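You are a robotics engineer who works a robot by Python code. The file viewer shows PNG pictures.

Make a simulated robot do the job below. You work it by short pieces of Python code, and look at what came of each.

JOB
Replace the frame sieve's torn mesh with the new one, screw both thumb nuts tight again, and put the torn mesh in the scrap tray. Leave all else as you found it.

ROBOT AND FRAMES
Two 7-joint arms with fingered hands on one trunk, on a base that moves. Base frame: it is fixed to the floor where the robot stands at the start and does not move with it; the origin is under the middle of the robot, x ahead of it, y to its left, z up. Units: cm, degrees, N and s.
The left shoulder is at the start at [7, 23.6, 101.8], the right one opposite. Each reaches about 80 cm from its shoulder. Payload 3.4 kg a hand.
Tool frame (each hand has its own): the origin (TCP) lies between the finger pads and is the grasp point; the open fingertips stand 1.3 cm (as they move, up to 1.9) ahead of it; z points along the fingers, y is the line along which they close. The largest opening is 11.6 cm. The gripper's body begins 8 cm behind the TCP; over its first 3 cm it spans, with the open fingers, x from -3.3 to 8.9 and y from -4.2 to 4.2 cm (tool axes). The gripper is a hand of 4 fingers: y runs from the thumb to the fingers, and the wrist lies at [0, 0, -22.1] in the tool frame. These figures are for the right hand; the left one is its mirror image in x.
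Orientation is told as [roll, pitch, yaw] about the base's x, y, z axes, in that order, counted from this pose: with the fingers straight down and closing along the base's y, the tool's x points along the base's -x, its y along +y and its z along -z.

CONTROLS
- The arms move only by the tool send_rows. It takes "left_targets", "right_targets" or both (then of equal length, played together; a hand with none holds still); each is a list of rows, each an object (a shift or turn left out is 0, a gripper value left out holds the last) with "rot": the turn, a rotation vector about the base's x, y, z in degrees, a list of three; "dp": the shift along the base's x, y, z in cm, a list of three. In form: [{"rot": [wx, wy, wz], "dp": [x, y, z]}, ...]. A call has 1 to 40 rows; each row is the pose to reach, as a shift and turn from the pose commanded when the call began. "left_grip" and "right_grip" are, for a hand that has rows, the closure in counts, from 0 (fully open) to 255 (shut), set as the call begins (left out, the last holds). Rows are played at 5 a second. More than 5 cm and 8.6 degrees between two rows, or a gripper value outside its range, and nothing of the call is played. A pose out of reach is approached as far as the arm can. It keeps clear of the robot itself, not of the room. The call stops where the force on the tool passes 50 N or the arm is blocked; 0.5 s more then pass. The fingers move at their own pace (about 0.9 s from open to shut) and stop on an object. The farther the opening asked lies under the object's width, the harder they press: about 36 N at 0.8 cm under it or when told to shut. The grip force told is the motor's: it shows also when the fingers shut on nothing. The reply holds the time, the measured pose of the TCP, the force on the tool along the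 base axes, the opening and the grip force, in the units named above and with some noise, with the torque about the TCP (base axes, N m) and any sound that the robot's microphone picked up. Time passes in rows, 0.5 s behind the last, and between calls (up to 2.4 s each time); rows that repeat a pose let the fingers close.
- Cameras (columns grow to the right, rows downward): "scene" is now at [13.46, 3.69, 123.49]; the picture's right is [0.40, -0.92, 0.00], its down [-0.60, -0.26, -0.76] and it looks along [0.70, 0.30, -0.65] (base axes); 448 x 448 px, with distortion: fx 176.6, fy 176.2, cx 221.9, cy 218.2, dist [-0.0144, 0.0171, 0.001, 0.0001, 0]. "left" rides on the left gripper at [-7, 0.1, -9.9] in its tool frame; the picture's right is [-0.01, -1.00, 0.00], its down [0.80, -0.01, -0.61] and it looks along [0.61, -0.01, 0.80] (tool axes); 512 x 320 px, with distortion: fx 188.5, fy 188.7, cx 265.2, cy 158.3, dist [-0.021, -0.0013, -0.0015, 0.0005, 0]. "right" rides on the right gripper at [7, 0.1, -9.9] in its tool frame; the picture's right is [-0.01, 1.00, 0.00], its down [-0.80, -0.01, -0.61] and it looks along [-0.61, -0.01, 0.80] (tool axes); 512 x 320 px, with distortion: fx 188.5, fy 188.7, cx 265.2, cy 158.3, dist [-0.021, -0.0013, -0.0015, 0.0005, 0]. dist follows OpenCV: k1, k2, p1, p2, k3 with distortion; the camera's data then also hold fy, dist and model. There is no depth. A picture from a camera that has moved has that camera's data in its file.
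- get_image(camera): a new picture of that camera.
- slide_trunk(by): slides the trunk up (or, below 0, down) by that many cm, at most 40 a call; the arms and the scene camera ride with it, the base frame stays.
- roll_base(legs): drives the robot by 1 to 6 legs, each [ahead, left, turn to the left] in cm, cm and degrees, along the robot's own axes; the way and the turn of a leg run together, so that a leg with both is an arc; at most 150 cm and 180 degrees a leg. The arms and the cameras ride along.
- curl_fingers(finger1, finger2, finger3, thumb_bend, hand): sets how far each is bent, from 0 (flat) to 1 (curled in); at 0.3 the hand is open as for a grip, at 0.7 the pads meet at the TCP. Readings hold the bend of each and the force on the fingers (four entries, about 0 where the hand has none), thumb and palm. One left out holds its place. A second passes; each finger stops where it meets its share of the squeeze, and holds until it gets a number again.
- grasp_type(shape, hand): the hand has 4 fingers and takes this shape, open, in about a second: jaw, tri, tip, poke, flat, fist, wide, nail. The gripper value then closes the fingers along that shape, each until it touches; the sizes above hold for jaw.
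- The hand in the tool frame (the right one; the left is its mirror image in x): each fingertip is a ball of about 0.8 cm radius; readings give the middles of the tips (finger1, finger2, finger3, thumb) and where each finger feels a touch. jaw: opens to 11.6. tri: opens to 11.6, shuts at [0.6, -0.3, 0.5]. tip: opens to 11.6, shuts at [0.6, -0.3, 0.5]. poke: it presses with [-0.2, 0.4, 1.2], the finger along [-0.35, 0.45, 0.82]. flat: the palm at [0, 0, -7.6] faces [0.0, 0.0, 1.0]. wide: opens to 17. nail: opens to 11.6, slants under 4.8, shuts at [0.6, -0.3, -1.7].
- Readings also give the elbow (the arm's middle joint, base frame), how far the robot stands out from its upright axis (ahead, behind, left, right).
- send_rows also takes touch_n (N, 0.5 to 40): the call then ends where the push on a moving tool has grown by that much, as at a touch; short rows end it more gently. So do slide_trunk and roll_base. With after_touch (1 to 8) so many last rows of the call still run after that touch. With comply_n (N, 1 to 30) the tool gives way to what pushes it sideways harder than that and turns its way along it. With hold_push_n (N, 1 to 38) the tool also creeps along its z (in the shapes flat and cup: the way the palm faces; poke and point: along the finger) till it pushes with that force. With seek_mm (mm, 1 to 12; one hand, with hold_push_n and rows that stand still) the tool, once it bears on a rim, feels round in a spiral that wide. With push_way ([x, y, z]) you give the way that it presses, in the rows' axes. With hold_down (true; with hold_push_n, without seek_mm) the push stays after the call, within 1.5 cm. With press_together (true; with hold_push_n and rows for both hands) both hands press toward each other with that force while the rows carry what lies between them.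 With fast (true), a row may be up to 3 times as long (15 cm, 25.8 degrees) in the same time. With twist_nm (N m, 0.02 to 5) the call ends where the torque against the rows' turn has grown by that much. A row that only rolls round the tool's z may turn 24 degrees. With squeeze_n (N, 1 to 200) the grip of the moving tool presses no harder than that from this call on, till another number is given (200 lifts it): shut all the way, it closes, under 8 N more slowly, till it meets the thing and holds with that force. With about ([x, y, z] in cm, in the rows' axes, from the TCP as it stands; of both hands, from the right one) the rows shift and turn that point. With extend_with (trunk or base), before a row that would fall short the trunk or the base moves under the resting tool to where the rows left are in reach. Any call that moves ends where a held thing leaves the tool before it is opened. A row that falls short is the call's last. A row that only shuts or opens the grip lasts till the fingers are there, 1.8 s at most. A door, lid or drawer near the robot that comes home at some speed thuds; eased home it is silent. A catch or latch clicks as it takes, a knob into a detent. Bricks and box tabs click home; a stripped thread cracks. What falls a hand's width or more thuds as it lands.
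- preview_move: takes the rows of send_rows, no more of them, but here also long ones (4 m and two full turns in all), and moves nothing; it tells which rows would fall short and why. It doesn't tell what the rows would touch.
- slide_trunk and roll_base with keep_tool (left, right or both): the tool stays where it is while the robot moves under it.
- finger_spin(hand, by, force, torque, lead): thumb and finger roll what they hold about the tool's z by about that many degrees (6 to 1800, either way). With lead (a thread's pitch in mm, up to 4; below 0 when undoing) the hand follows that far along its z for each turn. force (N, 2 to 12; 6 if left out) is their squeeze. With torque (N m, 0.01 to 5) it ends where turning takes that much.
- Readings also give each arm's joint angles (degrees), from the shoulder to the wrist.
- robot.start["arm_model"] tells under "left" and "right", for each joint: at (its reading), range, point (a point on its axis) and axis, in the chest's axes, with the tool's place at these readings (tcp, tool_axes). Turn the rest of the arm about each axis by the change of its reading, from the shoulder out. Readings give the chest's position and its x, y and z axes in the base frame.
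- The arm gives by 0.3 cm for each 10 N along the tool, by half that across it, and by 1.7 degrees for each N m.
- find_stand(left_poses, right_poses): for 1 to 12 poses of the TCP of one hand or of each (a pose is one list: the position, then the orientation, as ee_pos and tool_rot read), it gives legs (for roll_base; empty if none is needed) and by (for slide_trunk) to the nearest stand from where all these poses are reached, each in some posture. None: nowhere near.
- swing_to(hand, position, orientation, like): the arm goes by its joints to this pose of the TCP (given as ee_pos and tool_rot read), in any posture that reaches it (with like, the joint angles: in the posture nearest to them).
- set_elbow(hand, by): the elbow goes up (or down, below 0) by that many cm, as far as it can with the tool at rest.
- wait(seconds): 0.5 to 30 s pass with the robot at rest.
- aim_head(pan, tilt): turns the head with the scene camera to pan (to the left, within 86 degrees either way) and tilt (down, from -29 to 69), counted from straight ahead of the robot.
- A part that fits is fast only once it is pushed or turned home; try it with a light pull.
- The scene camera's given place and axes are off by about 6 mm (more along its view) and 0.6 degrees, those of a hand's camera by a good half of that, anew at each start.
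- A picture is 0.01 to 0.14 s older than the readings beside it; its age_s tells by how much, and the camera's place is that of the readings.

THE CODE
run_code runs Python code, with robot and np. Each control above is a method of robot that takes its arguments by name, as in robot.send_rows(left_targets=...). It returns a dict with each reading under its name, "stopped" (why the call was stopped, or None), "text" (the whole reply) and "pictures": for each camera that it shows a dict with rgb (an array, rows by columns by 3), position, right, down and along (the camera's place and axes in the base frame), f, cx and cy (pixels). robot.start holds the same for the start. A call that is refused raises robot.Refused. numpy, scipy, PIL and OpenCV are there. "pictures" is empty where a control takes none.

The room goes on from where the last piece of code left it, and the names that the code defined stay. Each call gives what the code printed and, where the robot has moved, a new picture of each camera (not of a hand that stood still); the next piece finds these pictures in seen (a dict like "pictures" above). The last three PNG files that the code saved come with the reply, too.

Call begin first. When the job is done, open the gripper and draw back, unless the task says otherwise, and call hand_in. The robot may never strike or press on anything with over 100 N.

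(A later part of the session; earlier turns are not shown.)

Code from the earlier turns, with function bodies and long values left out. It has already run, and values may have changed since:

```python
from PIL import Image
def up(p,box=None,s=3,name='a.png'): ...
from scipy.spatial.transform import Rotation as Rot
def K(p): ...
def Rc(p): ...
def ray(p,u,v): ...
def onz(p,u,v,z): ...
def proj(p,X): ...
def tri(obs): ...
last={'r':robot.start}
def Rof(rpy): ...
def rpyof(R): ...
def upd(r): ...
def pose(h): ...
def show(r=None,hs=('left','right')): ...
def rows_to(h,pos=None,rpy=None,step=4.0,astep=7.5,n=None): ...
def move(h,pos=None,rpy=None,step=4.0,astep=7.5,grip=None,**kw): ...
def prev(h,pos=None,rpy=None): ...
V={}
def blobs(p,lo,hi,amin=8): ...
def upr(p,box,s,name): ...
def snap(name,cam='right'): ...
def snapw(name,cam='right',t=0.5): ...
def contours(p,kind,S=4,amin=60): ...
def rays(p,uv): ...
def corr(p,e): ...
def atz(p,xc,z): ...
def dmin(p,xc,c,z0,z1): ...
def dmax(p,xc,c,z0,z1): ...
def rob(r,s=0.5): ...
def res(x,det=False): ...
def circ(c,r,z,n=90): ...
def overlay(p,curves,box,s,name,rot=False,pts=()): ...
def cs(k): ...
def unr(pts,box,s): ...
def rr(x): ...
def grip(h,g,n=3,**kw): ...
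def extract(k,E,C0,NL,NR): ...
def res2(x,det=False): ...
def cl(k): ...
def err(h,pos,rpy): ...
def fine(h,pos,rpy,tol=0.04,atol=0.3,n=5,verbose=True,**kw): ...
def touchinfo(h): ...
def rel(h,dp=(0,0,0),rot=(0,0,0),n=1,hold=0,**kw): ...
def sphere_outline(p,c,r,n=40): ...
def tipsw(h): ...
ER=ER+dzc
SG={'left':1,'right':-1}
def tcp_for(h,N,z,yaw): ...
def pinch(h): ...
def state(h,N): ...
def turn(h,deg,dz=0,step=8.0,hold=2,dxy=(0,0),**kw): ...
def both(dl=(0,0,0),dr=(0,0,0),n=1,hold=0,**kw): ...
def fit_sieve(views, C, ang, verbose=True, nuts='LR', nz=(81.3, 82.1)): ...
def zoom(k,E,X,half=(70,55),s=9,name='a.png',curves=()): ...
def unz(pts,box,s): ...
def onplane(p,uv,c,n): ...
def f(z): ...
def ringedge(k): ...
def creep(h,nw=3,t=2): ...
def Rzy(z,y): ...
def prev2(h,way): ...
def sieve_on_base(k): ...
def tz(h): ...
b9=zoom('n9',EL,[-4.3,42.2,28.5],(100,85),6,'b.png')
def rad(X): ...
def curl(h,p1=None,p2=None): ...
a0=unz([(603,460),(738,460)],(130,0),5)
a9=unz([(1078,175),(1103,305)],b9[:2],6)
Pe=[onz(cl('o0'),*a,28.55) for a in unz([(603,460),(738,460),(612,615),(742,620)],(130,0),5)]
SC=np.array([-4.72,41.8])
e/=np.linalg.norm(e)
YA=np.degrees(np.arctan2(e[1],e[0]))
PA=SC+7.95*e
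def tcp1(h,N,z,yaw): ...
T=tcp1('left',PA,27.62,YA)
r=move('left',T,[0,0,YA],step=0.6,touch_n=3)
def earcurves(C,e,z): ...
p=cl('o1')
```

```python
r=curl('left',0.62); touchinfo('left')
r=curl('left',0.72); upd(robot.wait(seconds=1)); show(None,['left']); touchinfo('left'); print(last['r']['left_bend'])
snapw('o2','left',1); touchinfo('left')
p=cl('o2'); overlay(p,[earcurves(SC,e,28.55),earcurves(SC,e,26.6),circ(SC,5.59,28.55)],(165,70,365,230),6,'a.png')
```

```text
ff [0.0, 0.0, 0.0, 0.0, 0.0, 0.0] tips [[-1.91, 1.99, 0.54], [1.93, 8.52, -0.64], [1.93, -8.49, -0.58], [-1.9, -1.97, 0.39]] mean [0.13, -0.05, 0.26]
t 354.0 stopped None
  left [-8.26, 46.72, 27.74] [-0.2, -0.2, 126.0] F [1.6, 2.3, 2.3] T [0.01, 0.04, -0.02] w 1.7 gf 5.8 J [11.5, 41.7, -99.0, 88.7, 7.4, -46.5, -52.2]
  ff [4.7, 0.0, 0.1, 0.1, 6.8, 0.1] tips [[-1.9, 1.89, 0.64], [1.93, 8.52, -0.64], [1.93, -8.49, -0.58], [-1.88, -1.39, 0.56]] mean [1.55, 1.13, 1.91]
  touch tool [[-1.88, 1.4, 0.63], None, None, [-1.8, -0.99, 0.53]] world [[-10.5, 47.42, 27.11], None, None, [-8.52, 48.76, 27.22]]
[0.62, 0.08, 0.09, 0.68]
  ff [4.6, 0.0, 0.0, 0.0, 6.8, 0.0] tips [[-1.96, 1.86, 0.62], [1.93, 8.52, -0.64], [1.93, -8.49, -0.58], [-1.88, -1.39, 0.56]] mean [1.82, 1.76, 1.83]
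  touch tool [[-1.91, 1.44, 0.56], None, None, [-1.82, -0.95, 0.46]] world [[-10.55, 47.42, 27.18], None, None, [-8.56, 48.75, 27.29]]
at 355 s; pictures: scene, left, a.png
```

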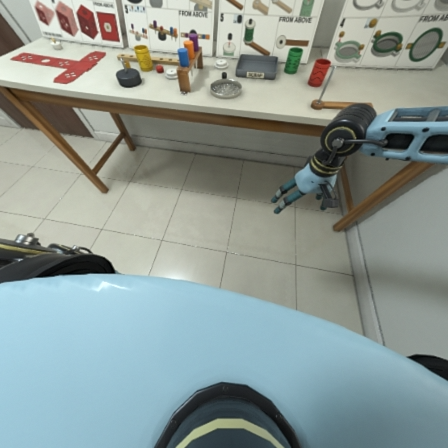

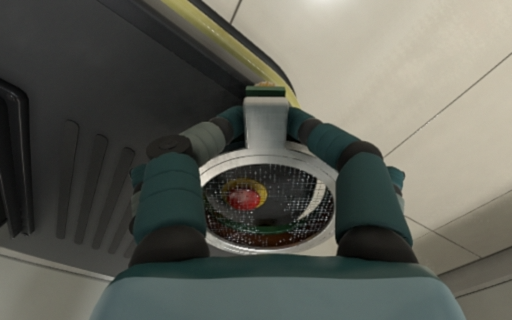

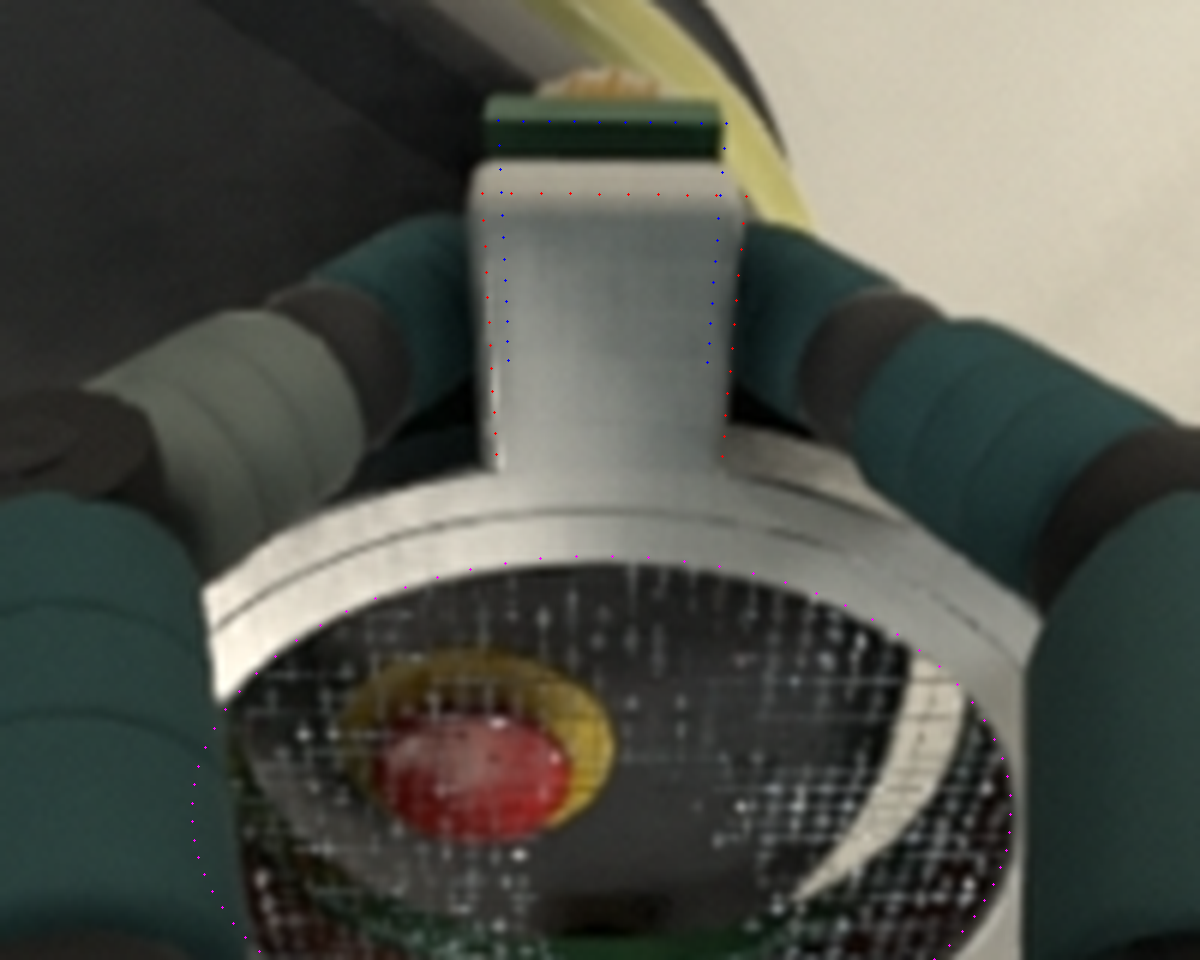

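```python
r=rel('left',(0,0,0.0),squeeze_n=32,hold=3); touchinfo('left')
r=curl('left',0.72); upd(robot.wait(seconds=1)); show(None,['left']); touchinfo('left'); print(last['r']['left_bend'])
def pinch1(h):
    p,R=pose(h); t=np.array(last['r'][h+'_fingertips']); return p+R@np.array([-SG[h]*1.9,(t[0,1]+t[3,1])/2,(t[0,2]+t[3,2])/2])
PIV=np.r_[SC-(8.35+1.15)*e,24.25]   # outer top edge of far nut
P0=pinch1('left'); print(P0)
def arcpt(P0,PIV,axis,deg): return PIV+Rot.from_rotvec(np.array(axis)*deg,degrees=True).apply(P0-PIV)
axl=np.cross(np.r_[e,0],[0,0,1.]); print(arcpt(P0,PIV,axl,7)-P0)
r=rel('left',arcpt(P0,PIV,axl,7)-P0,n=8,hold=2); show(r,['left']); touchinfo('left')
for i in range(3):
    snapw('o3_%d'%i,'left',3); touchinfo('left')
Image.fromarray(np.hstack([V['o3_0']['rgb'][70:260,195:335],V['o3_2']['rgb'][70:260,195:335]])).resize((1400,950),Image.LANCZOS).save('a.png')
```

```text
ff [4.7, 0.1, 0.0, 0.0, 6.8, 0.0] tips [[-1.96, 1.86, 0.62], [1.93, 8.52, -0.64], [1.93, -8.49, -0.58], [-1.88, -1.39, 0.56]] mean [1.9, 1.57, 1.83]
  touch tool [[-1.94, 1.47, 0.61], None, None, [-1.84, -0.96, 0.5]] world [[-10.59, 47.43, 27.13], None, None, [-8.56, 48.78, 27.25]]
t 357.8 stopped None
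  left [-8.12, 46.73, 27.86] [-0.3, -0.3, 126.1] F [3.6, 2.7, 3.8] T [0.1, -0.02, -0.05] w 1.55 gf 26.3 J [11.5, 41.8, -98.9, 88.8, 7.4, -46.6, -52.2]
  ff [16.7, 0.0, 0.0, 0.1, 35.3, 0.0] tips [[-1.87, 2.88, 0.86], [1.93, 8.52, -0.64], [1.93, -8.49, -0.58], [-1.87, 0.05, 0.1]] mean [3.32, 2.58, 3.58]
  touch tool [[-1.88, 2.65, 0.39], None, None, [-1.77, 0.13, 0.4]] world [[-11.37, 46.69, 27.47], None, None, [-9.27, 48.09, 27.47]]
[0.55, 0.08, 0.09, 0.75]
[-10.42  47.41  27.38]
[ 0.3  -0.41  2.1 ]
t 359.9 stopped None
  left [-8.03, 46.18, 29.69] [-0.1, -0.1, 126.3] F [-0.9, 1.8, -1.5] T [0.03, -0.03, 0.08] w 1.56 gf 22.2 J [12.2, 44.0, -98.7, 94.7, 7.7, -50.2, -52.4]
  ff [17.2, 0.1, 0.1, 0.1, 26.4, 0.1] tips [[-1.8, 3.1, 0.76], [1.93, 8.52, -0.64], [1.93, -8.49, -0.58], [-1.91, 0.1, 0.07]] mean [0.53, 0.92, -1.59]
  touch tool [[-1.92, 2.68, 0.36], None, None, [-1.82, 0.33, 0.41]] world [[-11.33, 46.14, 29.33], None, None, [-9.37, 47.45, 29.28]]
  ff [17.2, 0.0, 0.1, 0.0, 26.3, 0.1] tips [[-1.8, 3.1, 0.76], [1.93, 8.52, -0.64], [1.93, -8.49, -0.58], [-1.91, 0.1, 0.07]] mean [-0.1, 0.81, -2.24]
  touch tool [[-1.92, 2.67, 0.3], None, None, [-1.76, 0.36, 0.42]] world [[-11.31, 46.15, 29.38], None, None, [-9.35, 47.39, 29.26]]
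  ff [17.2, 0.0, 0.0, 0.0, 26.3, 0.0] tips [[-1.8, 3.1, 0.76], [1.93, 8.52, -0.64], [1.93, -8.49, -0.58], [-1.91, 0.1, 0.07]] mean [0.06, 0.69, -2.12]
  touch tool [[-1.85, 2.59, 0.29], None, None, [-1.79, 0.28, 0.41]] world [[-11.2, 46.14, 29.39], None, None, [-9.31, 47.46, 29.27]]
  ff [17.2, 0.0, 0.0, 0.0, 26.3, 0.0] tips [[-1.8, 3.1, 0.76], [1.93, 8.52, -0.64], [1.93, -8.49, -0.58], [-1.91, 0.1, 0.07]] mean [-0.01, 0.9, -2.18]
  touch tool [[-1.9, 2.62, 0.34], None, None, [-1.7, 0.3, 0.37]] world [[-11.26, 46.16, 29.34], None, None, [-9.27, 47.37, 29.31]]
at 369 s; pictures: scene, left, a.png
```

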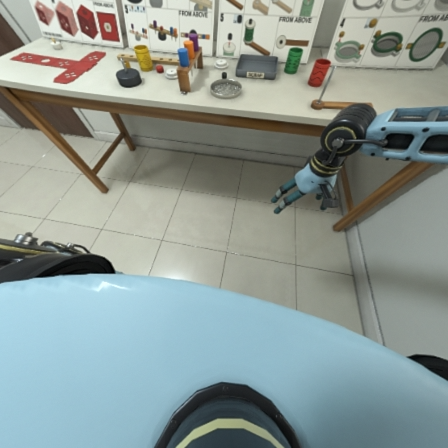

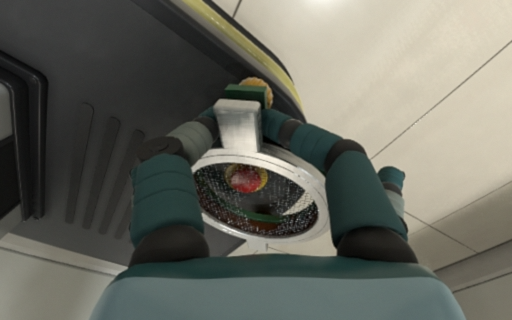

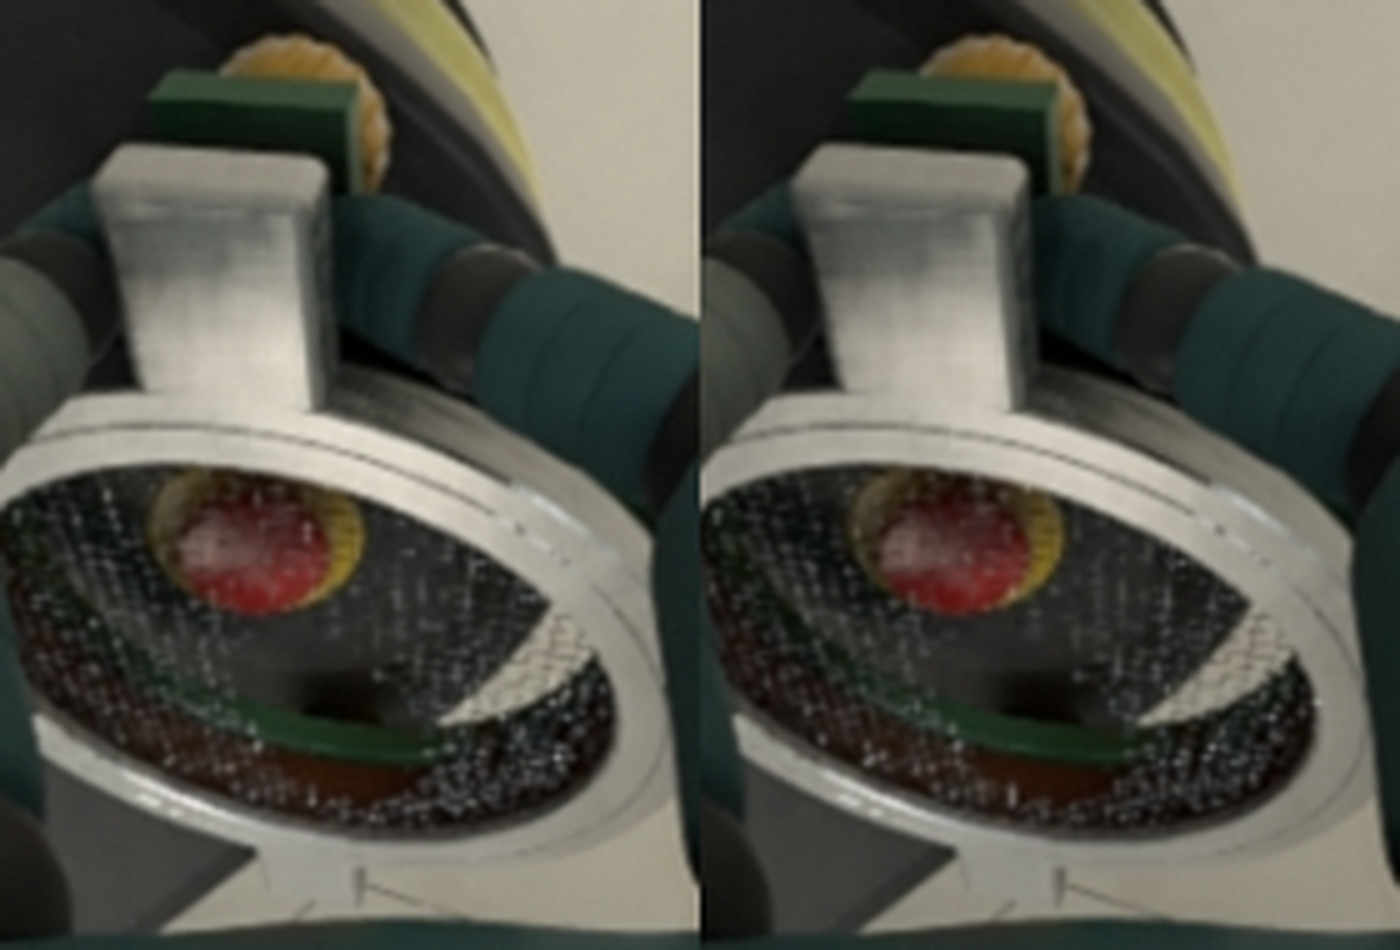

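```python
r=rel('left',(-0.3,0.41,-2.05),n=8,hold=2); show(r,['left']); touchinfo('left')
r=upd(robot.curl_fingers(hand='left',thumb_bend=0.72)); touchinfo('left')
r=upd(robot.curl_fingers(hand='left',thumb_bend=0.68)); touchinfo('left')
r=upd(robot.curl_fingers(hand='left',thumb_bend=0.65)); upd(robot.wait(seconds=1)); touchinfo('left'); print(last['r']['left_bend'])
snapw('o4','left'); up(V['o4'],(165,70,365,260),5,'a.png')
```

```text
t 371.0 stopped None
  left [-8.35, 46.74, 27.89] [-0.1, 0.1, 126.2] F [1.7, 0.0, -0.1] T [-0.04, -0.02, 0.09] w 1.56 gf 22.0 J [12.3, 41.7, -100.2, 88.8, 7.1, -46.3, -50.9]
  ff [17.3, 0.1, 0.1, 0.1, 26.8, 0.0] tips [[-1.8, 3.1, 0.76], [1.93, 8.52, -0.64], [1.93, -8.49, -0.58], [-1.91, 0.1, 0.07]] mean [0.93, -0.14, -1.5]
  touch tool [[-1.86, 2.75, 0.24], None, None, [-1.66, 0.28, 0.38]] world [[-11.67, 46.62, 27.64], None, None, [-9.56, 47.91, 27.51]]
  ff [1.3, 0.0, 0.1, 0.1, 1.8, 0.0] tips [[-1.87, 3.01, 0.9], [1.93, 8.52, -0.64], [1.93, -8.49, -0.58], [-1.95, -0.39, 0.18]] mean [0.15, 0.05, -0.15]
  touch tool [[-1.86, 2.55, 0.99], None, None, [-1.76, 0.12, -0.1]] world [[-11.4, 46.61, 26.62], None, None, [-9.39, 47.96, 27.72]]
  ff [0.0, 0.0, 0.0, 0.0, 0.1, 0.0] tips [[-1.87, 3.01, 0.9], [1.93, 8.52, -0.64], [1.93, -8.49, -0.58], [-1.85, -1.29, 0.48]] mean [0.08, -0.1, -0.16]
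  ff [0.1, 0.1, 0.1, 0.1, 0.0, 0.0] tips [[-1.87, 3.01, 0.9], [1.93, 8.52, -0.64], [1.93, -8.49, -0.58], [-1.86, -1.51, 0.52]] mean [-0.03, -0.15, -0.18]
[0.53, 0.08, 0.09, 0.65]
at 376 s; pictures: scene, left, a.png
```

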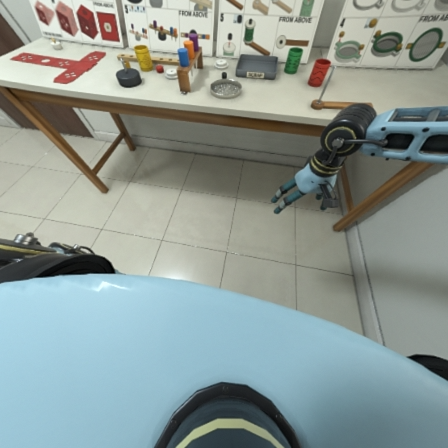

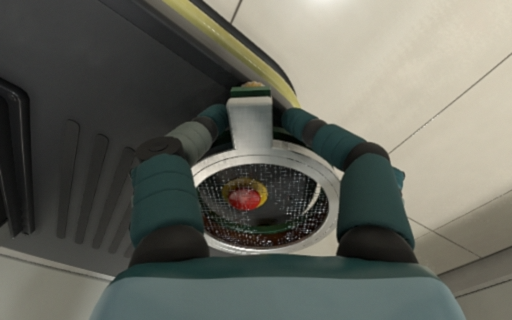

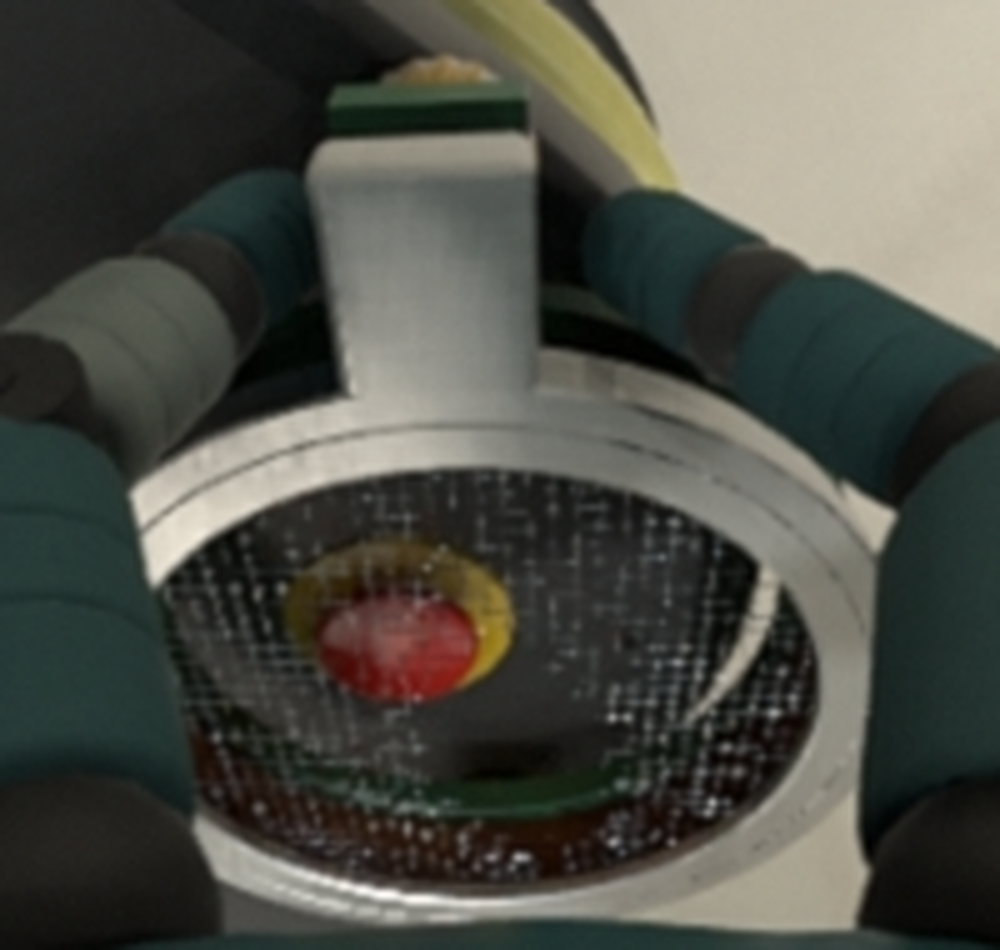

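```python
show(None,['left'])
r=upd(robot.curl_fingers(hand='left',thumb_bend=0.665)); touchinfo('left')
r=upd(robot.curl_fingers(hand='left',finger1=0.58)); touchinfo('left')
r=upd(robot.curl_fingers(hand='left',finger1=0.72)); upd(robot.wait(seconds=1)); touchinfo('left'); print(last['r']['left_bend'])
snapw('o5','left'); show(None,['left']); up(V['o5'],(165,70,365,260),5,'a.png')
```

```text
t 375.9 stopped None
  left [-8.25, 46.62, 27.66] [-0.3, -0.1, 126.2] F [0.6, -0.7, 0.3] T [0.02, 0.0, -0.02] w 3.2 gf 0.1 J [12.4, 41.6, -100.3, 88.7, 7.4, -46.4, -51.2]
  ff [0.0, 0.0, 0.0, 0.0, 0.0, 0.0] tips [[-1.87, 3.01, 0.9], [1.93, 8.52, -0.64], [1.93, -8.49, -0.58], [-1.92, -1.44, 0.59]] mean [-0.15, 0.11, 0.27]
  ff [0.9, 0.0, 0.0, 0.0, 0.1, 0.0] tips [[-1.9, 2.57, 0.44], [1.93, 8.52, -0.64], [1.93, -8.49, -0.58], [-1.92, -1.44, 0.59]] mean [-0.21, -0.13, -0.33]
  touch tool [[-1.93, 2.01, -0.01], None, None, None] world [[-11.02, 46.99, 27.63], None, None, None]
  ff [2.9, 0.0, 0.0, 0.1, 0.9, 0.1] tips [[-1.86, 2.09, 0.71], [1.93, 8.52, -0.64], [1.93, -8.49, -0.58], [-1.92, -1.44, 0.59]] mean [-0.89, -0.57, 1.13]
  touch tool [[-1.91, 1.54, 0.74], None, None, [-1.8, -0.83, 0.12]] world [[-10.71, 47.27, 27.24], None, None, [-8.73, 48.57, 27.87]]
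[0.61, 0.08, 0.09, 0.66]
t 380.6 stopped None
  left [-8.33, 46.64, 27.97] [-0.2, -0.2, 126.2] F [-1.3, -0.6, 1.1] T [-0.01, 0.08, 0.01] w 1.94 gf 2.4 J [12.4, 41.6, -100.3, 88.8, 7.5, -46.4, -51.2]
at 381 s; pictures: scene, left, a.png
```

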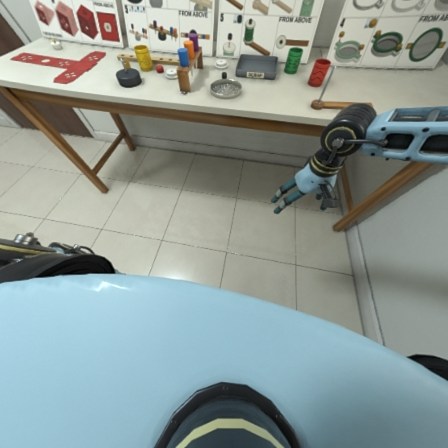

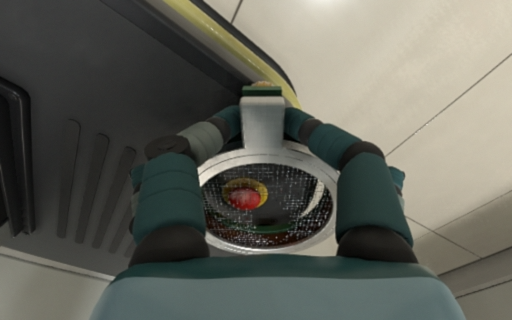

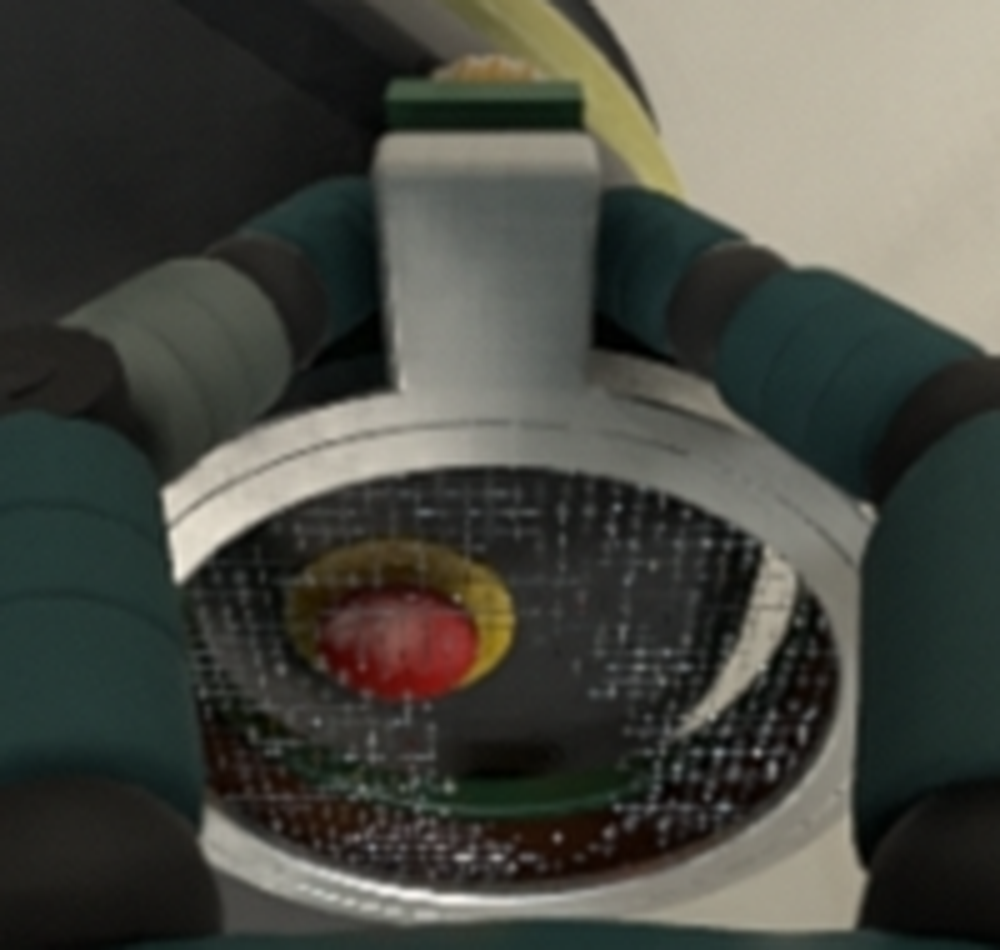

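```python
upd(robot.wait(seconds=1)); touchinfo('left')
r=upd(robot.curl_fingers(hand='left',finger1=0.72)); touchinfo('left')
upd(robot.wait(seconds=1)); touchinfo('left'); print(last['r']['left_bend']); print(last['r']['text'][-200:])
```

```text
ff [3.1, 0.1, 0.0, 0.0, 1.7, 0.0] tips [[-1.86, 2.09, 0.71], [1.93, 8.52, -0.64], [1.93, -8.49, -0.58], [-1.85, -1.3, 0.61]] mean [-0.67, -0.31, 1.22]
  touch tool [[-1.96, 1.55, 0.8], None, None, [-1.76, -0.8, 0.45]] world [[-10.74, 47.31, 27.19], None, None, [-8.72, 48.53, 27.55]]
  ff [6.5, 0.1, 0.0, 0.1, 7.1, 0.0] tips [[-1.83, 1.39, 0.58], [1.93, 8.52, -0.64], [1.93, -8.49, -0.58], [-1.84, -1.68, 0.43]] mean [-0.09, -0.07, 0.23]
  touch tool [[-1.77, 0.98, 0.55], None, None, [-1.88, -1.44, 0.2]] world [[-10.06, 47.54, 27.2], None, None, [-8.18, 49.06, 27.56]]
  ff [6.5, 0.0, 0.0, 0.0, 7.1, 0.0] tips [[-1.83, 1.39, 0.58], [1.93, 8.52, -0.64], [1.93, -8.49, -0.58], [-1.84, -1.68, 0.43]] mean [0.33, 1.02, -0.04]
  touch tool [[-1.78, 1.08, 0.51], None, None, [-1.91, -1.43, 0.13]] world [[-10.16, 47.47, 27.24], None, None, [-8.21, 49.06, 27.63]]
[0.65, 0.08, 0.09, 0.63]
6.7, 44.0]
chest position: [-19.14, 26.96, 94.86]
chest axes: [[1.0, -0.0027, -0.0019], [0.0027, 1.0, -0.0004], [0.0019, 0.0004, 1.0]]
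head pan, tilt: [14.9, 60.1]
stops so far: 1, the hardest at 88 N
at 384 s; pictures: scene
```

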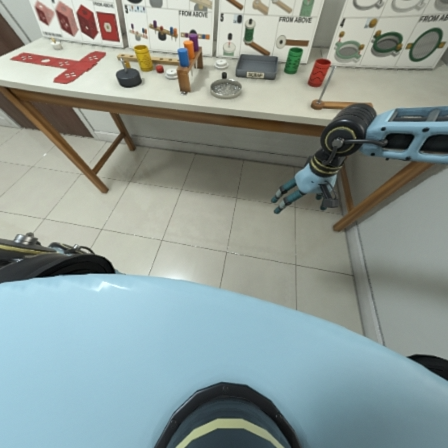

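```python
r=upd(robot.curl_fingers(hand='left',finger1=0.78,thumb_bend=0.675)); touchinfo('left')
upd(robot.wait(seconds=1)); touchinfo('left'); print(last['r']['left_bend'])
snap('o6','left'); up(V['o6'],(165,70,365,260),5,'a.png')
```

```text
ff [7.0, 0.1, 0.0, 0.1, 5.6, 0.0] tips [[-1.83, 1.39, 0.58], [1.93, 8.52, -0.64], [1.93, -8.49, -0.58], [-1.87, -1.8, 0.71]] mean [0.59, 0.83, 1.99]
  touch tool [[-1.81, 1.03, 0.11], None, None, [-1.83, -1.39, 0.34]] world [[-10.14, 47.5, 27.77], None, None, [-8.19, 48.94, 27.55]]
  ff [7.4, 0.0, 0.0, 0.1, 5.1, 0.1] tips [[-1.83, 1.39, 0.58], [1.93, 8.52, -0.64], [1.93, -8.49, -0.58], [-1.87, -1.8, 0.71]] mean [0.31, 1.49, 3.98]
  touch tool [[-1.94, 0.95, 0.17], None, None, [-1.91, -1.45, 0.31]] world [[-10.16, 47.65, 27.71], None, None, [-8.2, 49.04, 27.58]]
[0.66, 0.08, 0.09, 0.66]
at 386 s; pictures: scene, a.png
```

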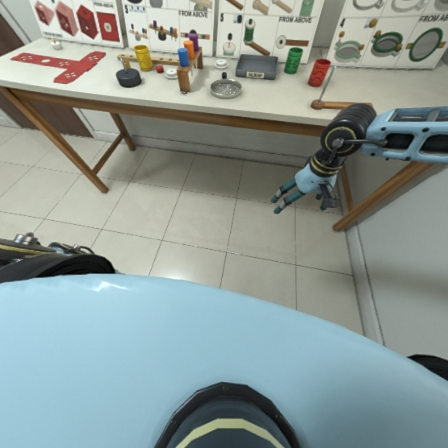

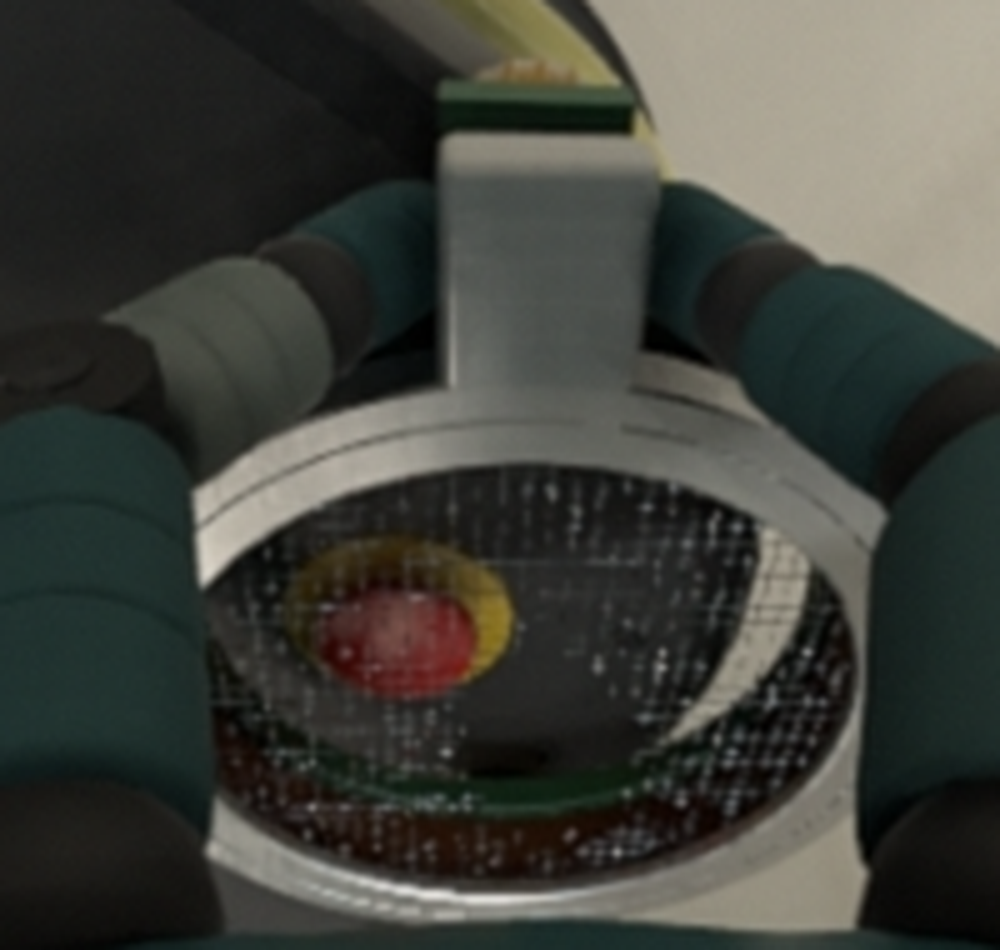

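```python
r=upd(robot.curl_fingers(hand='left',thumb_bend=0.69)); touchinfo('left')
upd(robot.wait(seconds=1)); touchinfo('left'); print(last['r']['left_bend']); show(None,['left'])
```

```text
ff [5.5, 0.1, 0.0, 0.0, 11.0, 0.0] tips [[-1.93, 1.69, 0.59], [1.93, 8.52, -0.64], [1.93, -8.49, -0.58], [-1.84, -1.55, 0.66]] mean [1.87, 2.42, 4.41]
  touch tool [[-1.89, 1.24, 0.31], None, None, [-1.86, -1.16, 0.4]] world [[-10.39, 47.44, 27.62], None, None, [-8.43, 48.83, 27.54]]
  ff [18.5, 0.0, 0.0, 0.1, 11.3, 0.0] tips [[-1.98, 2.03, 0.58], [1.93, 8.52, -0.64], [1.93, -8.49, -0.58], [-1.88, -1.06, 0.4]] mean [0.16, 1.61, 4.0]
  touch tool [[-1.91, 1.55, 0.17], None, None, [-1.85, -0.83, -0.01]] world [[-10.61, 47.28, 27.68], None, None, [-8.65, 48.63, 27.86]]
[0.62, 0.08, 0.09, 0.66]
t 387.9 stopped None
  left [-8.23, 46.65, 27.84] [-0.1, -0.3, 126.1] F [0.4, 1.5, 1.7] T [0.05, 0.03, -0.08] w 1.62 gf 15.0 J [12.5, 41.7, -100.3, 89.0, 7.7, -46.5, -51.4]
at 388 s; pictures: scene
```

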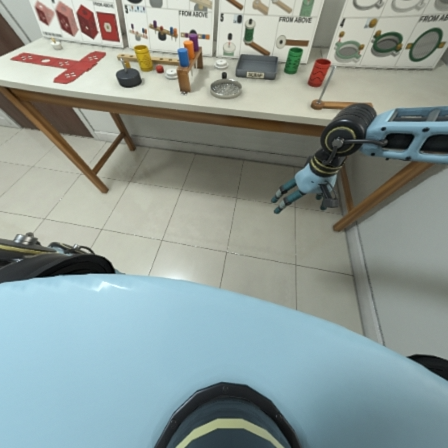

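```python
r=move('right',[20,-3,82],[0,0,20]); touchinfo('left')
P0=pinch1('left'); print(P0); p0,_=pose('left')
print(prev2('left',[(p0+arcpt(P0,PIV,axl,a)-P0,[0,0,YA]) for a in (15,30,45,60,75)]+[(p0+arcpt(P0,PIV,axl,75)-P0+[8,0,5],[0,0,YA])]))
rows=[{'dp':(arcpt(P0,PIV,axl,a)-P0).tolist()} for a in np.arange(1.5,45.1,1.5)]
r=upd(robot.send_rows(left_targets=rows+[rows[-1]]*2)); show(r,['left']); touchinfo('left')
snapw('o7','left',1); touchinfo('left')
```

```text
ff [18.2, 0.0, 0.0, 0.1, 10.0, 0.0] tips [[-1.85, 2.22, 0.58], [1.93, 8.52, -0.64], [1.93, -8.49, -0.58], [-2.1, -0.94, 0.38]] mean None
  touch tool [[-1.89, 1.9, 0.28], None, None, [-2.14, -0.47, 0.01]] world [[-10.69, 47.12, 27.57], None, None, [-8.91, 48.71, 27.84]]
[-9.67 47.87 27.37]
every row is in reach
left fingertips at the last pose, as now bent (base frame): [[6.1, 34.1, 46.5], [3.2, 27.2, 47.7], [17.0, 37.3, 47.7], [8.5, 36.0, 46.7]]
t 396.1 stopped None
  left [-4.1, 40.73, 39.22] [-0.2, -0.3, 126.0] F [-0.7, 1.7, 0.3] T [0.08, 0.02, 0.03] w 1.4 gf 9.9 J [19.5, 45.2, -96.8, 114.5, 15.7, -68.9, -54.7]
  ff [10.1, 0.0, 0.0, 0.1, 9.7, 0.0] tips [[-1.92, 1.41, 0.44], [1.93, 8.52, -0.64], [1.93, -8.49, -0.58], [-1.62, -1.54, 0.68]] mean [-1.02, 1.45, 0.11]
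  touch tool [[-1.75, 1.15, 0.16], None, None, [-1.42, -1.19, 0.4]] world [[-6.06, 41.47, 39.07], None, None, [-3.97, 42.58, 38.83]]
  ff [10.1, 0.0, 0.1, 0.0, 9.8, 0.0] tips [[-1.92, 1.41, 0.44], [1.93, 8.52, -0.64], [1.93, -8.49, -0.58], [-1.62, -1.54, 0.68]] mean [-0.82, 1.22, -0.52]
  touch tool [[-1.7, 1.19, 0.23], None, None, [-1.32, -1.25, 0.43]] world [[-6.05, 41.41, 38.97], None, None, [-3.85, 42.53, 38.78]]
at 397 s; pictures: scene, right, left
```

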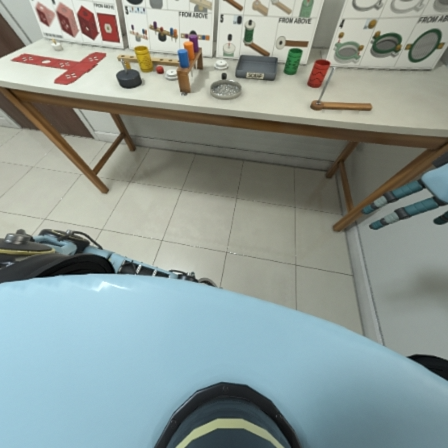

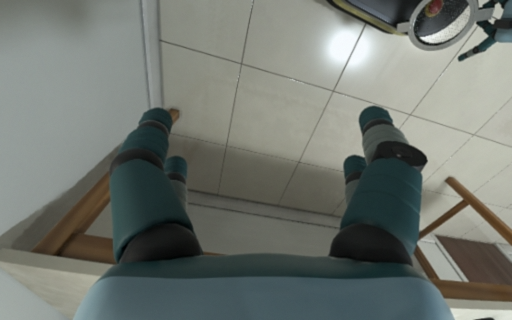

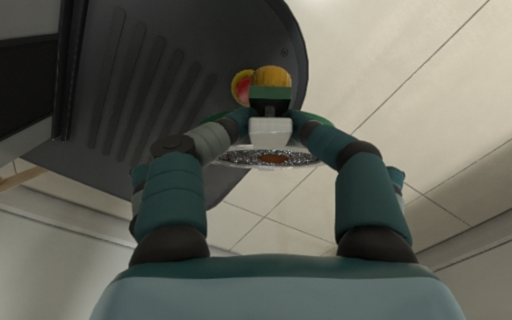

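```python
P45=arcpt(P0,PIV,axl,45)
rows=[{'dp':(arcpt(P0,PIV,axl,a)-P45+[0,0,0.3*(a-45)/27]).tolist()} for a in np.arange(46.5,72.1,1.5)]
r=upd(robot.send_rows(left_targets=rows+[rows[-1]]*2)); show(r,['left']); touchinfo('left')
r=rel('left',(0,0,1.5),n=6,hold=2); show(r,['left']); touchinfo('left')
for i in range(3):
    snapw('o8_%d'%i,'left',4); touchinfo('left')
Image.fromarray(np.hstack([V['o8_0']['rgb'][40:190,195:335],V['o8_2']['rgb'][40:190,195:335]])).resize((1400,750),Image.LANCZOS).save('a.png')
r=move('right',[20,10,62],[0,0,110]); snapw('o9'); zoom('o9',ER,[0,35,36],(60,60),7,'b.png')
```

```text
t 401.3 stopped None
  left [0.47, 34.59, 42.46] [-0.2, -0.4, 126.2] F [-1.0, 0.7, 2.0] T [0.1, 0.06, -0.01] w 1.31 gf 10.0 J [24.6, 34.5, -92.0, 113.1, 23.9, -79.2, -56.8]
  ff [10.5, 0.1, 0.0, 0.0, 10.0, 0.0] tips [[-1.95, 1.27, 0.46], [1.93, 8.52, -0.64], [1.93, -8.49, -0.58], [-1.62, -1.54, 0.68]] mean [-0.21, 0.44, 0.79]
  touch tool [[-1.58, 1.22, 0.28], None, None, [-1.4, -1.21, 0.63]] world [[-1.45, 35.15, 42.19], None, None, [0.62, 36.44, 41.84]]
t 402.9 stopped None
  left [0.48, 34.44, 43.86] [-0.2, -0.1, 126.2] F [0.1, -0.4, -4.2] T [-0.01, -0.02, 0.0] w 1.31 gf 9.6 J [25.1, 35.3, -91.7, 116.0, 24.2, -81.2, -56.3]
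  ff [10.4, 0.1, 0.0, 0.0, 9.4, 0.0] tips [[-1.91, 1.48, 0.38], [1.93, 8.52, -0.64], [1.93, -8.49, -0.58], [-1.62, -1.54, 0.68]] mean [-0.03, 0.17, -3.63]
  touch tool [[-1.48, 1.22, 0.41], None, None, [-1.3, -1.14, 0.65]] world [[-1.38, 34.92, 43.45], None, None, [0.63, 36.16, 43.22]]
  ff [9.1, 0.0, 0.1, 0.0, 10.6, 0.0] tips [[-1.94, 1.13, 0.44], [1.93, 8.52, -0.64], [1.93, -8.49, -0.58], [-1.58, -1.43, 0.63]] mean [-0.15, -0.1, -3.82]
  touch tool [[-1.51, 1.01, 0.33], None, None, [-1.31, -1.28, 0.69]] world [[-1.23, 35.06, 43.52], None, None, [0.74, 36.26, 43.17]]
  ff [8.6, 0.0, 0.1, 0.0, 13.2, 0.0] tips [[-1.94, 1.13, 0.44], [1.93, 8.52, -0.64], [1.93, -8.49, -0.58], [-1.52, -1.32, 0.58]] mean [-0.1, 0.06, -3.7]
  touch tool [[-1.49, 0.97, 0.43], None, None, [-1.39, -1.41, 0.55]] world [[-1.18, 35.07, 43.42], None, None, [0.8, 36.4, 43.31]]
  ff [8.5, 0.1, 0.0, 0.0, 14.0, 0.1] tips [[-1.94, 1.13, 0.44], [1.93, 8.52, -0.64], [1.93, -8.49, -0.58], [-1.52, -1.32, 0.58]] mean [0.02, 0.07, -3.79]
  touch tool [[-1.47, 0.97, 0.4], None, None, [-1.31, -1.35, 0.43]] world [[-1.17, 35.05, 43.45], None, None, [0.8, 36.3, 43.43]]
o9 (244, 124, 364, 244) 7
at 419 s; pictures: scene, right, left, a.png, b.png
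```

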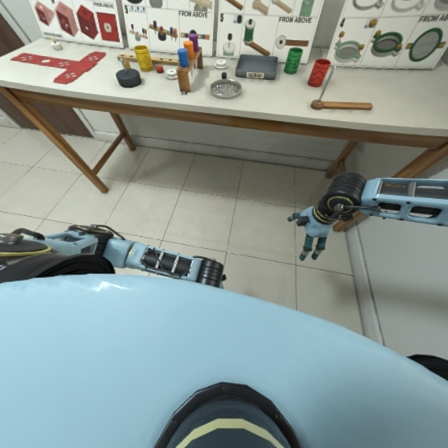

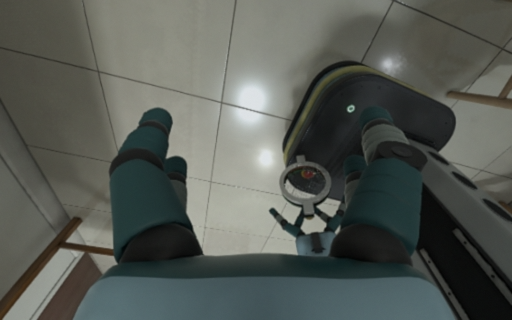

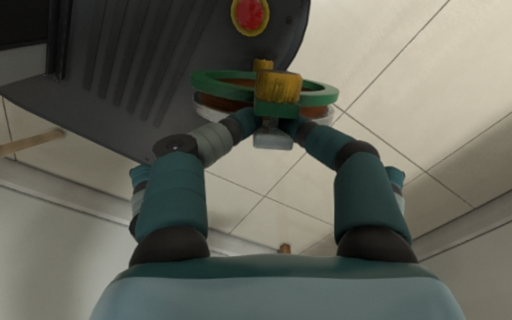

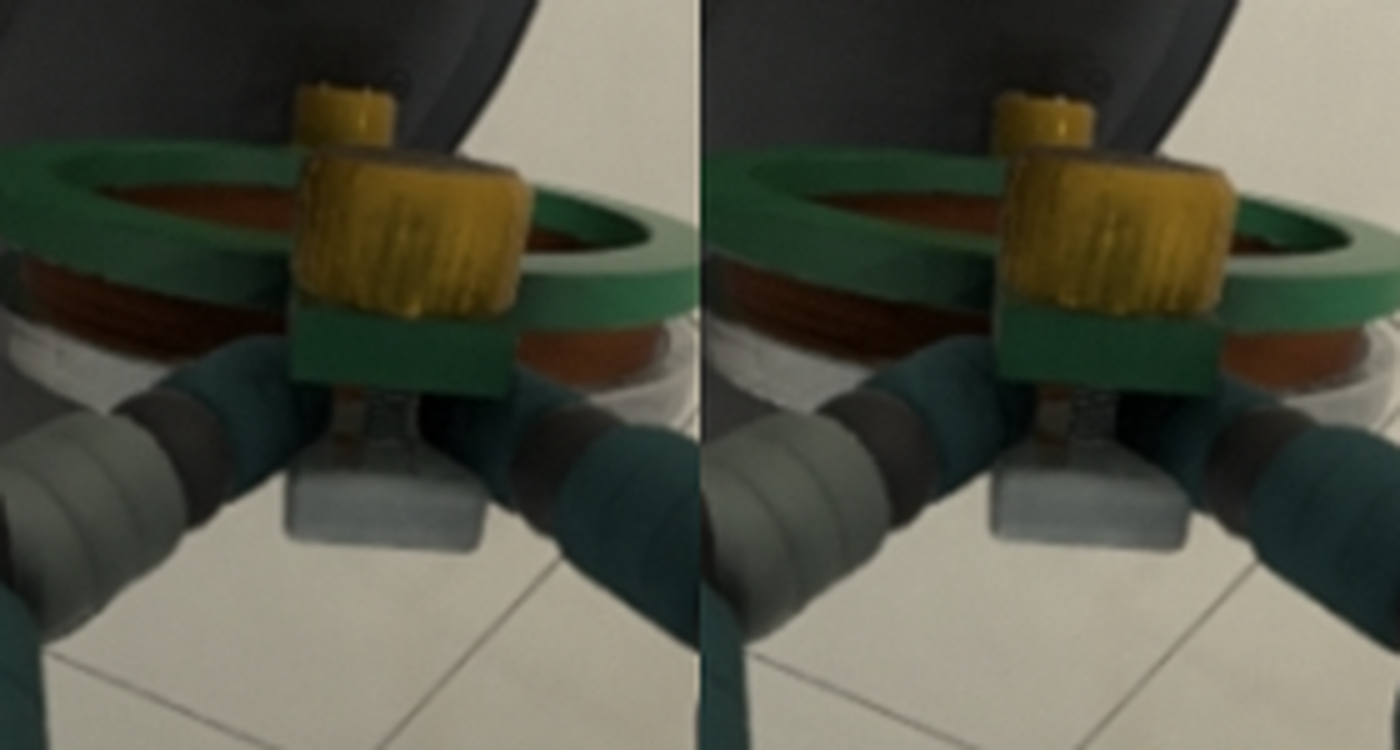

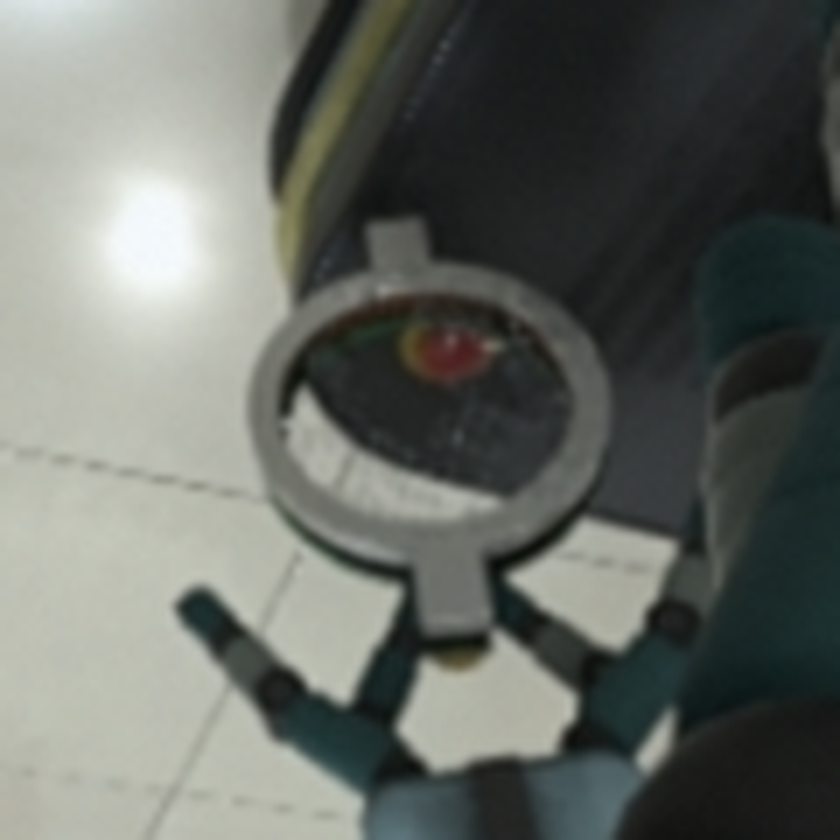

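```python
r=move('right',[20,-3,82],[0,0,90]); touchinfo('left')
print(prev2('left',[([6,36,50],[0,0,YA]),([18,36,60],[0,0,170]),([19,32,72],[0,0,220]),([19,30,80],[0,0,270])]))
r=move('left',[7,36,50],[0,0,YA],step=1.0); touchinfo('left')
r=move('left',[18,36,62],[0,0,170],step=1.5,astep=4); show(r,['left']); touchinfo('left')
r=move('left',[19,32,72],[0,0,220],step=1.5,astep=4); show(r,['left']); touchinfo('left')
r=move('left',[19,30,80],[0,0,272],step=1.5,astep=4); show(r,['left']); touchinfo('left')
r=upd(robot.aim_head(pan=0,tilt=50)); snapw('p0','left'); touchinfo('left'); up(V['p0'],(195,40,335,190),6,'a.png')
```

```text
ff [8.3, 0.0, 0.0, 0.1, 14.7, 0.1] tips [[-1.94, 1.13, 0.44], [1.93, 8.52, -0.64], [1.93, -8.49, -0.58], [-1.52, -1.32, 0.58]] mean None
  touch tool [[-1.53, 1.02, 0.47], None, None, [-1.3, -1.39, 0.44]] world [[-1.25, 35.06, 43.38], None, None, [0.83, 36.3, 43.42]]
every row is in reach
left fingertips at the last pose, as now bent (base frame): [[20.2, 28.2, 79.6], [27.6, 32.0, 80.6], [10.5, 32.1, 80.6], [17.7, 28.5, 79.4]]
  ff [8.2, 0.1, 0.0, 0.1, 16.4, 0.0] tips [[-1.94, 1.13, 0.44], [1.93, 8.52, -0.64], [1.93, -8.49, -0.58], [-1.52, -1.32, 0.58]] mean None
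  touch tool [[-1.48, 0.93, 0.38], None, None, [-1.33, -1.34, 0.49]] world [[5.49, 36.76, 49.66], None, None, [7.41, 37.98, 49.56]]
t 426.2 stopped None
  left [17.97, 36.13, 61.99] [0.3, -0.2, 169.6] F [0.9, -0.2, -4.0] T [0.03, -0.06, 0.05] w 0.94 gf 13.3 J [42.6, 33.2, -61.7, 117.4, 54.6, -104.5, -30.8]
  ff [8.3, 0.0, 0.0, 0.0, 18.6, 0.0] tips [[-1.88, 1.07, 0.39], [1.93, 8.52, -0.64], [1.93, -8.49, -0.58], [-1.52, -1.32, 0.58]] mean None
  touch tool [[-1.48, 0.91, 0.4], None, None, [-1.26, -1.31, 0.57]] world [[16.35, 35.5, 61.6], None, None, [16.96, 37.64, 61.42]]
t 430.0 stopped None
  left [18.96, 31.81, 71.88] [-0.1, 0.5, -140.2] F [0.5, 0.1, -4.7] T [0.06, -0.03, 0.0] w 0.93 gf 13.5 J [67.5, 27.1, -69.6, 115.0, 74.8, -106.9, 31.7]
  ff [8.3, 0.1, 0.0, 0.0, 19.1, 0.0] tips [[-1.88, 1.07, 0.39], [1.93, 8.52, -0.64], [1.93, -8.49, -0.58], [-1.52, -1.32, 0.58]] mean None
  touch tool [[-1.49, 0.89, 0.43], None, None, [-1.36, -1.31, 0.59]] world [[18.39, 30.18, 71.44], None, None, [17.08, 31.95, 71.28]]
t 433.2 stopped None
  left [18.89, 30.17, 80.23] [0.1, -0.2, -88.0] F [-0.2, 0.3, -3.7] T [0.07, -0.01, 0.01] w 0.93 gf 14.0 J [90.0, 25.6, -77.7, 111.1, 94.2, -101.2, 88.0]
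  ff [8.4, 0.1, 0.0, 0.0, 19.6, 0.0] tips [[-1.88, 1.07, 0.39], [1.93, 8.52, -0.64], [1.93, -8.49, -0.58], [-1.52, -1.32, 0.58]] mean None
  touch tool [[-1.52, 0.82, 0.41], None, None, [-1.36, -1.27, 0.63]] world [[19.76, 28.68, 79.83], None, None, [17.67, 28.76, 79.6]]
  ff [8.3, 0.0, 0.0, 0.0, 19.6, 0.0] tips [[-1.88, 1.07, 0.39], [1.93, 8.52, -0.64], [1.93, -8.49, -0.58], [-1.52, -1.32, 0.58]] mean [0.36, 0.13, -3.87]
  touch tool [[-1.48, 0.89, 0.38], None, None, [-1.27, -1.24, 0.59]] world [[19.83, 28.73, 79.85], None, None, [17.7, 28.87, 79.63]]
at 435 s; pictures: scene, right, left, a.png
```

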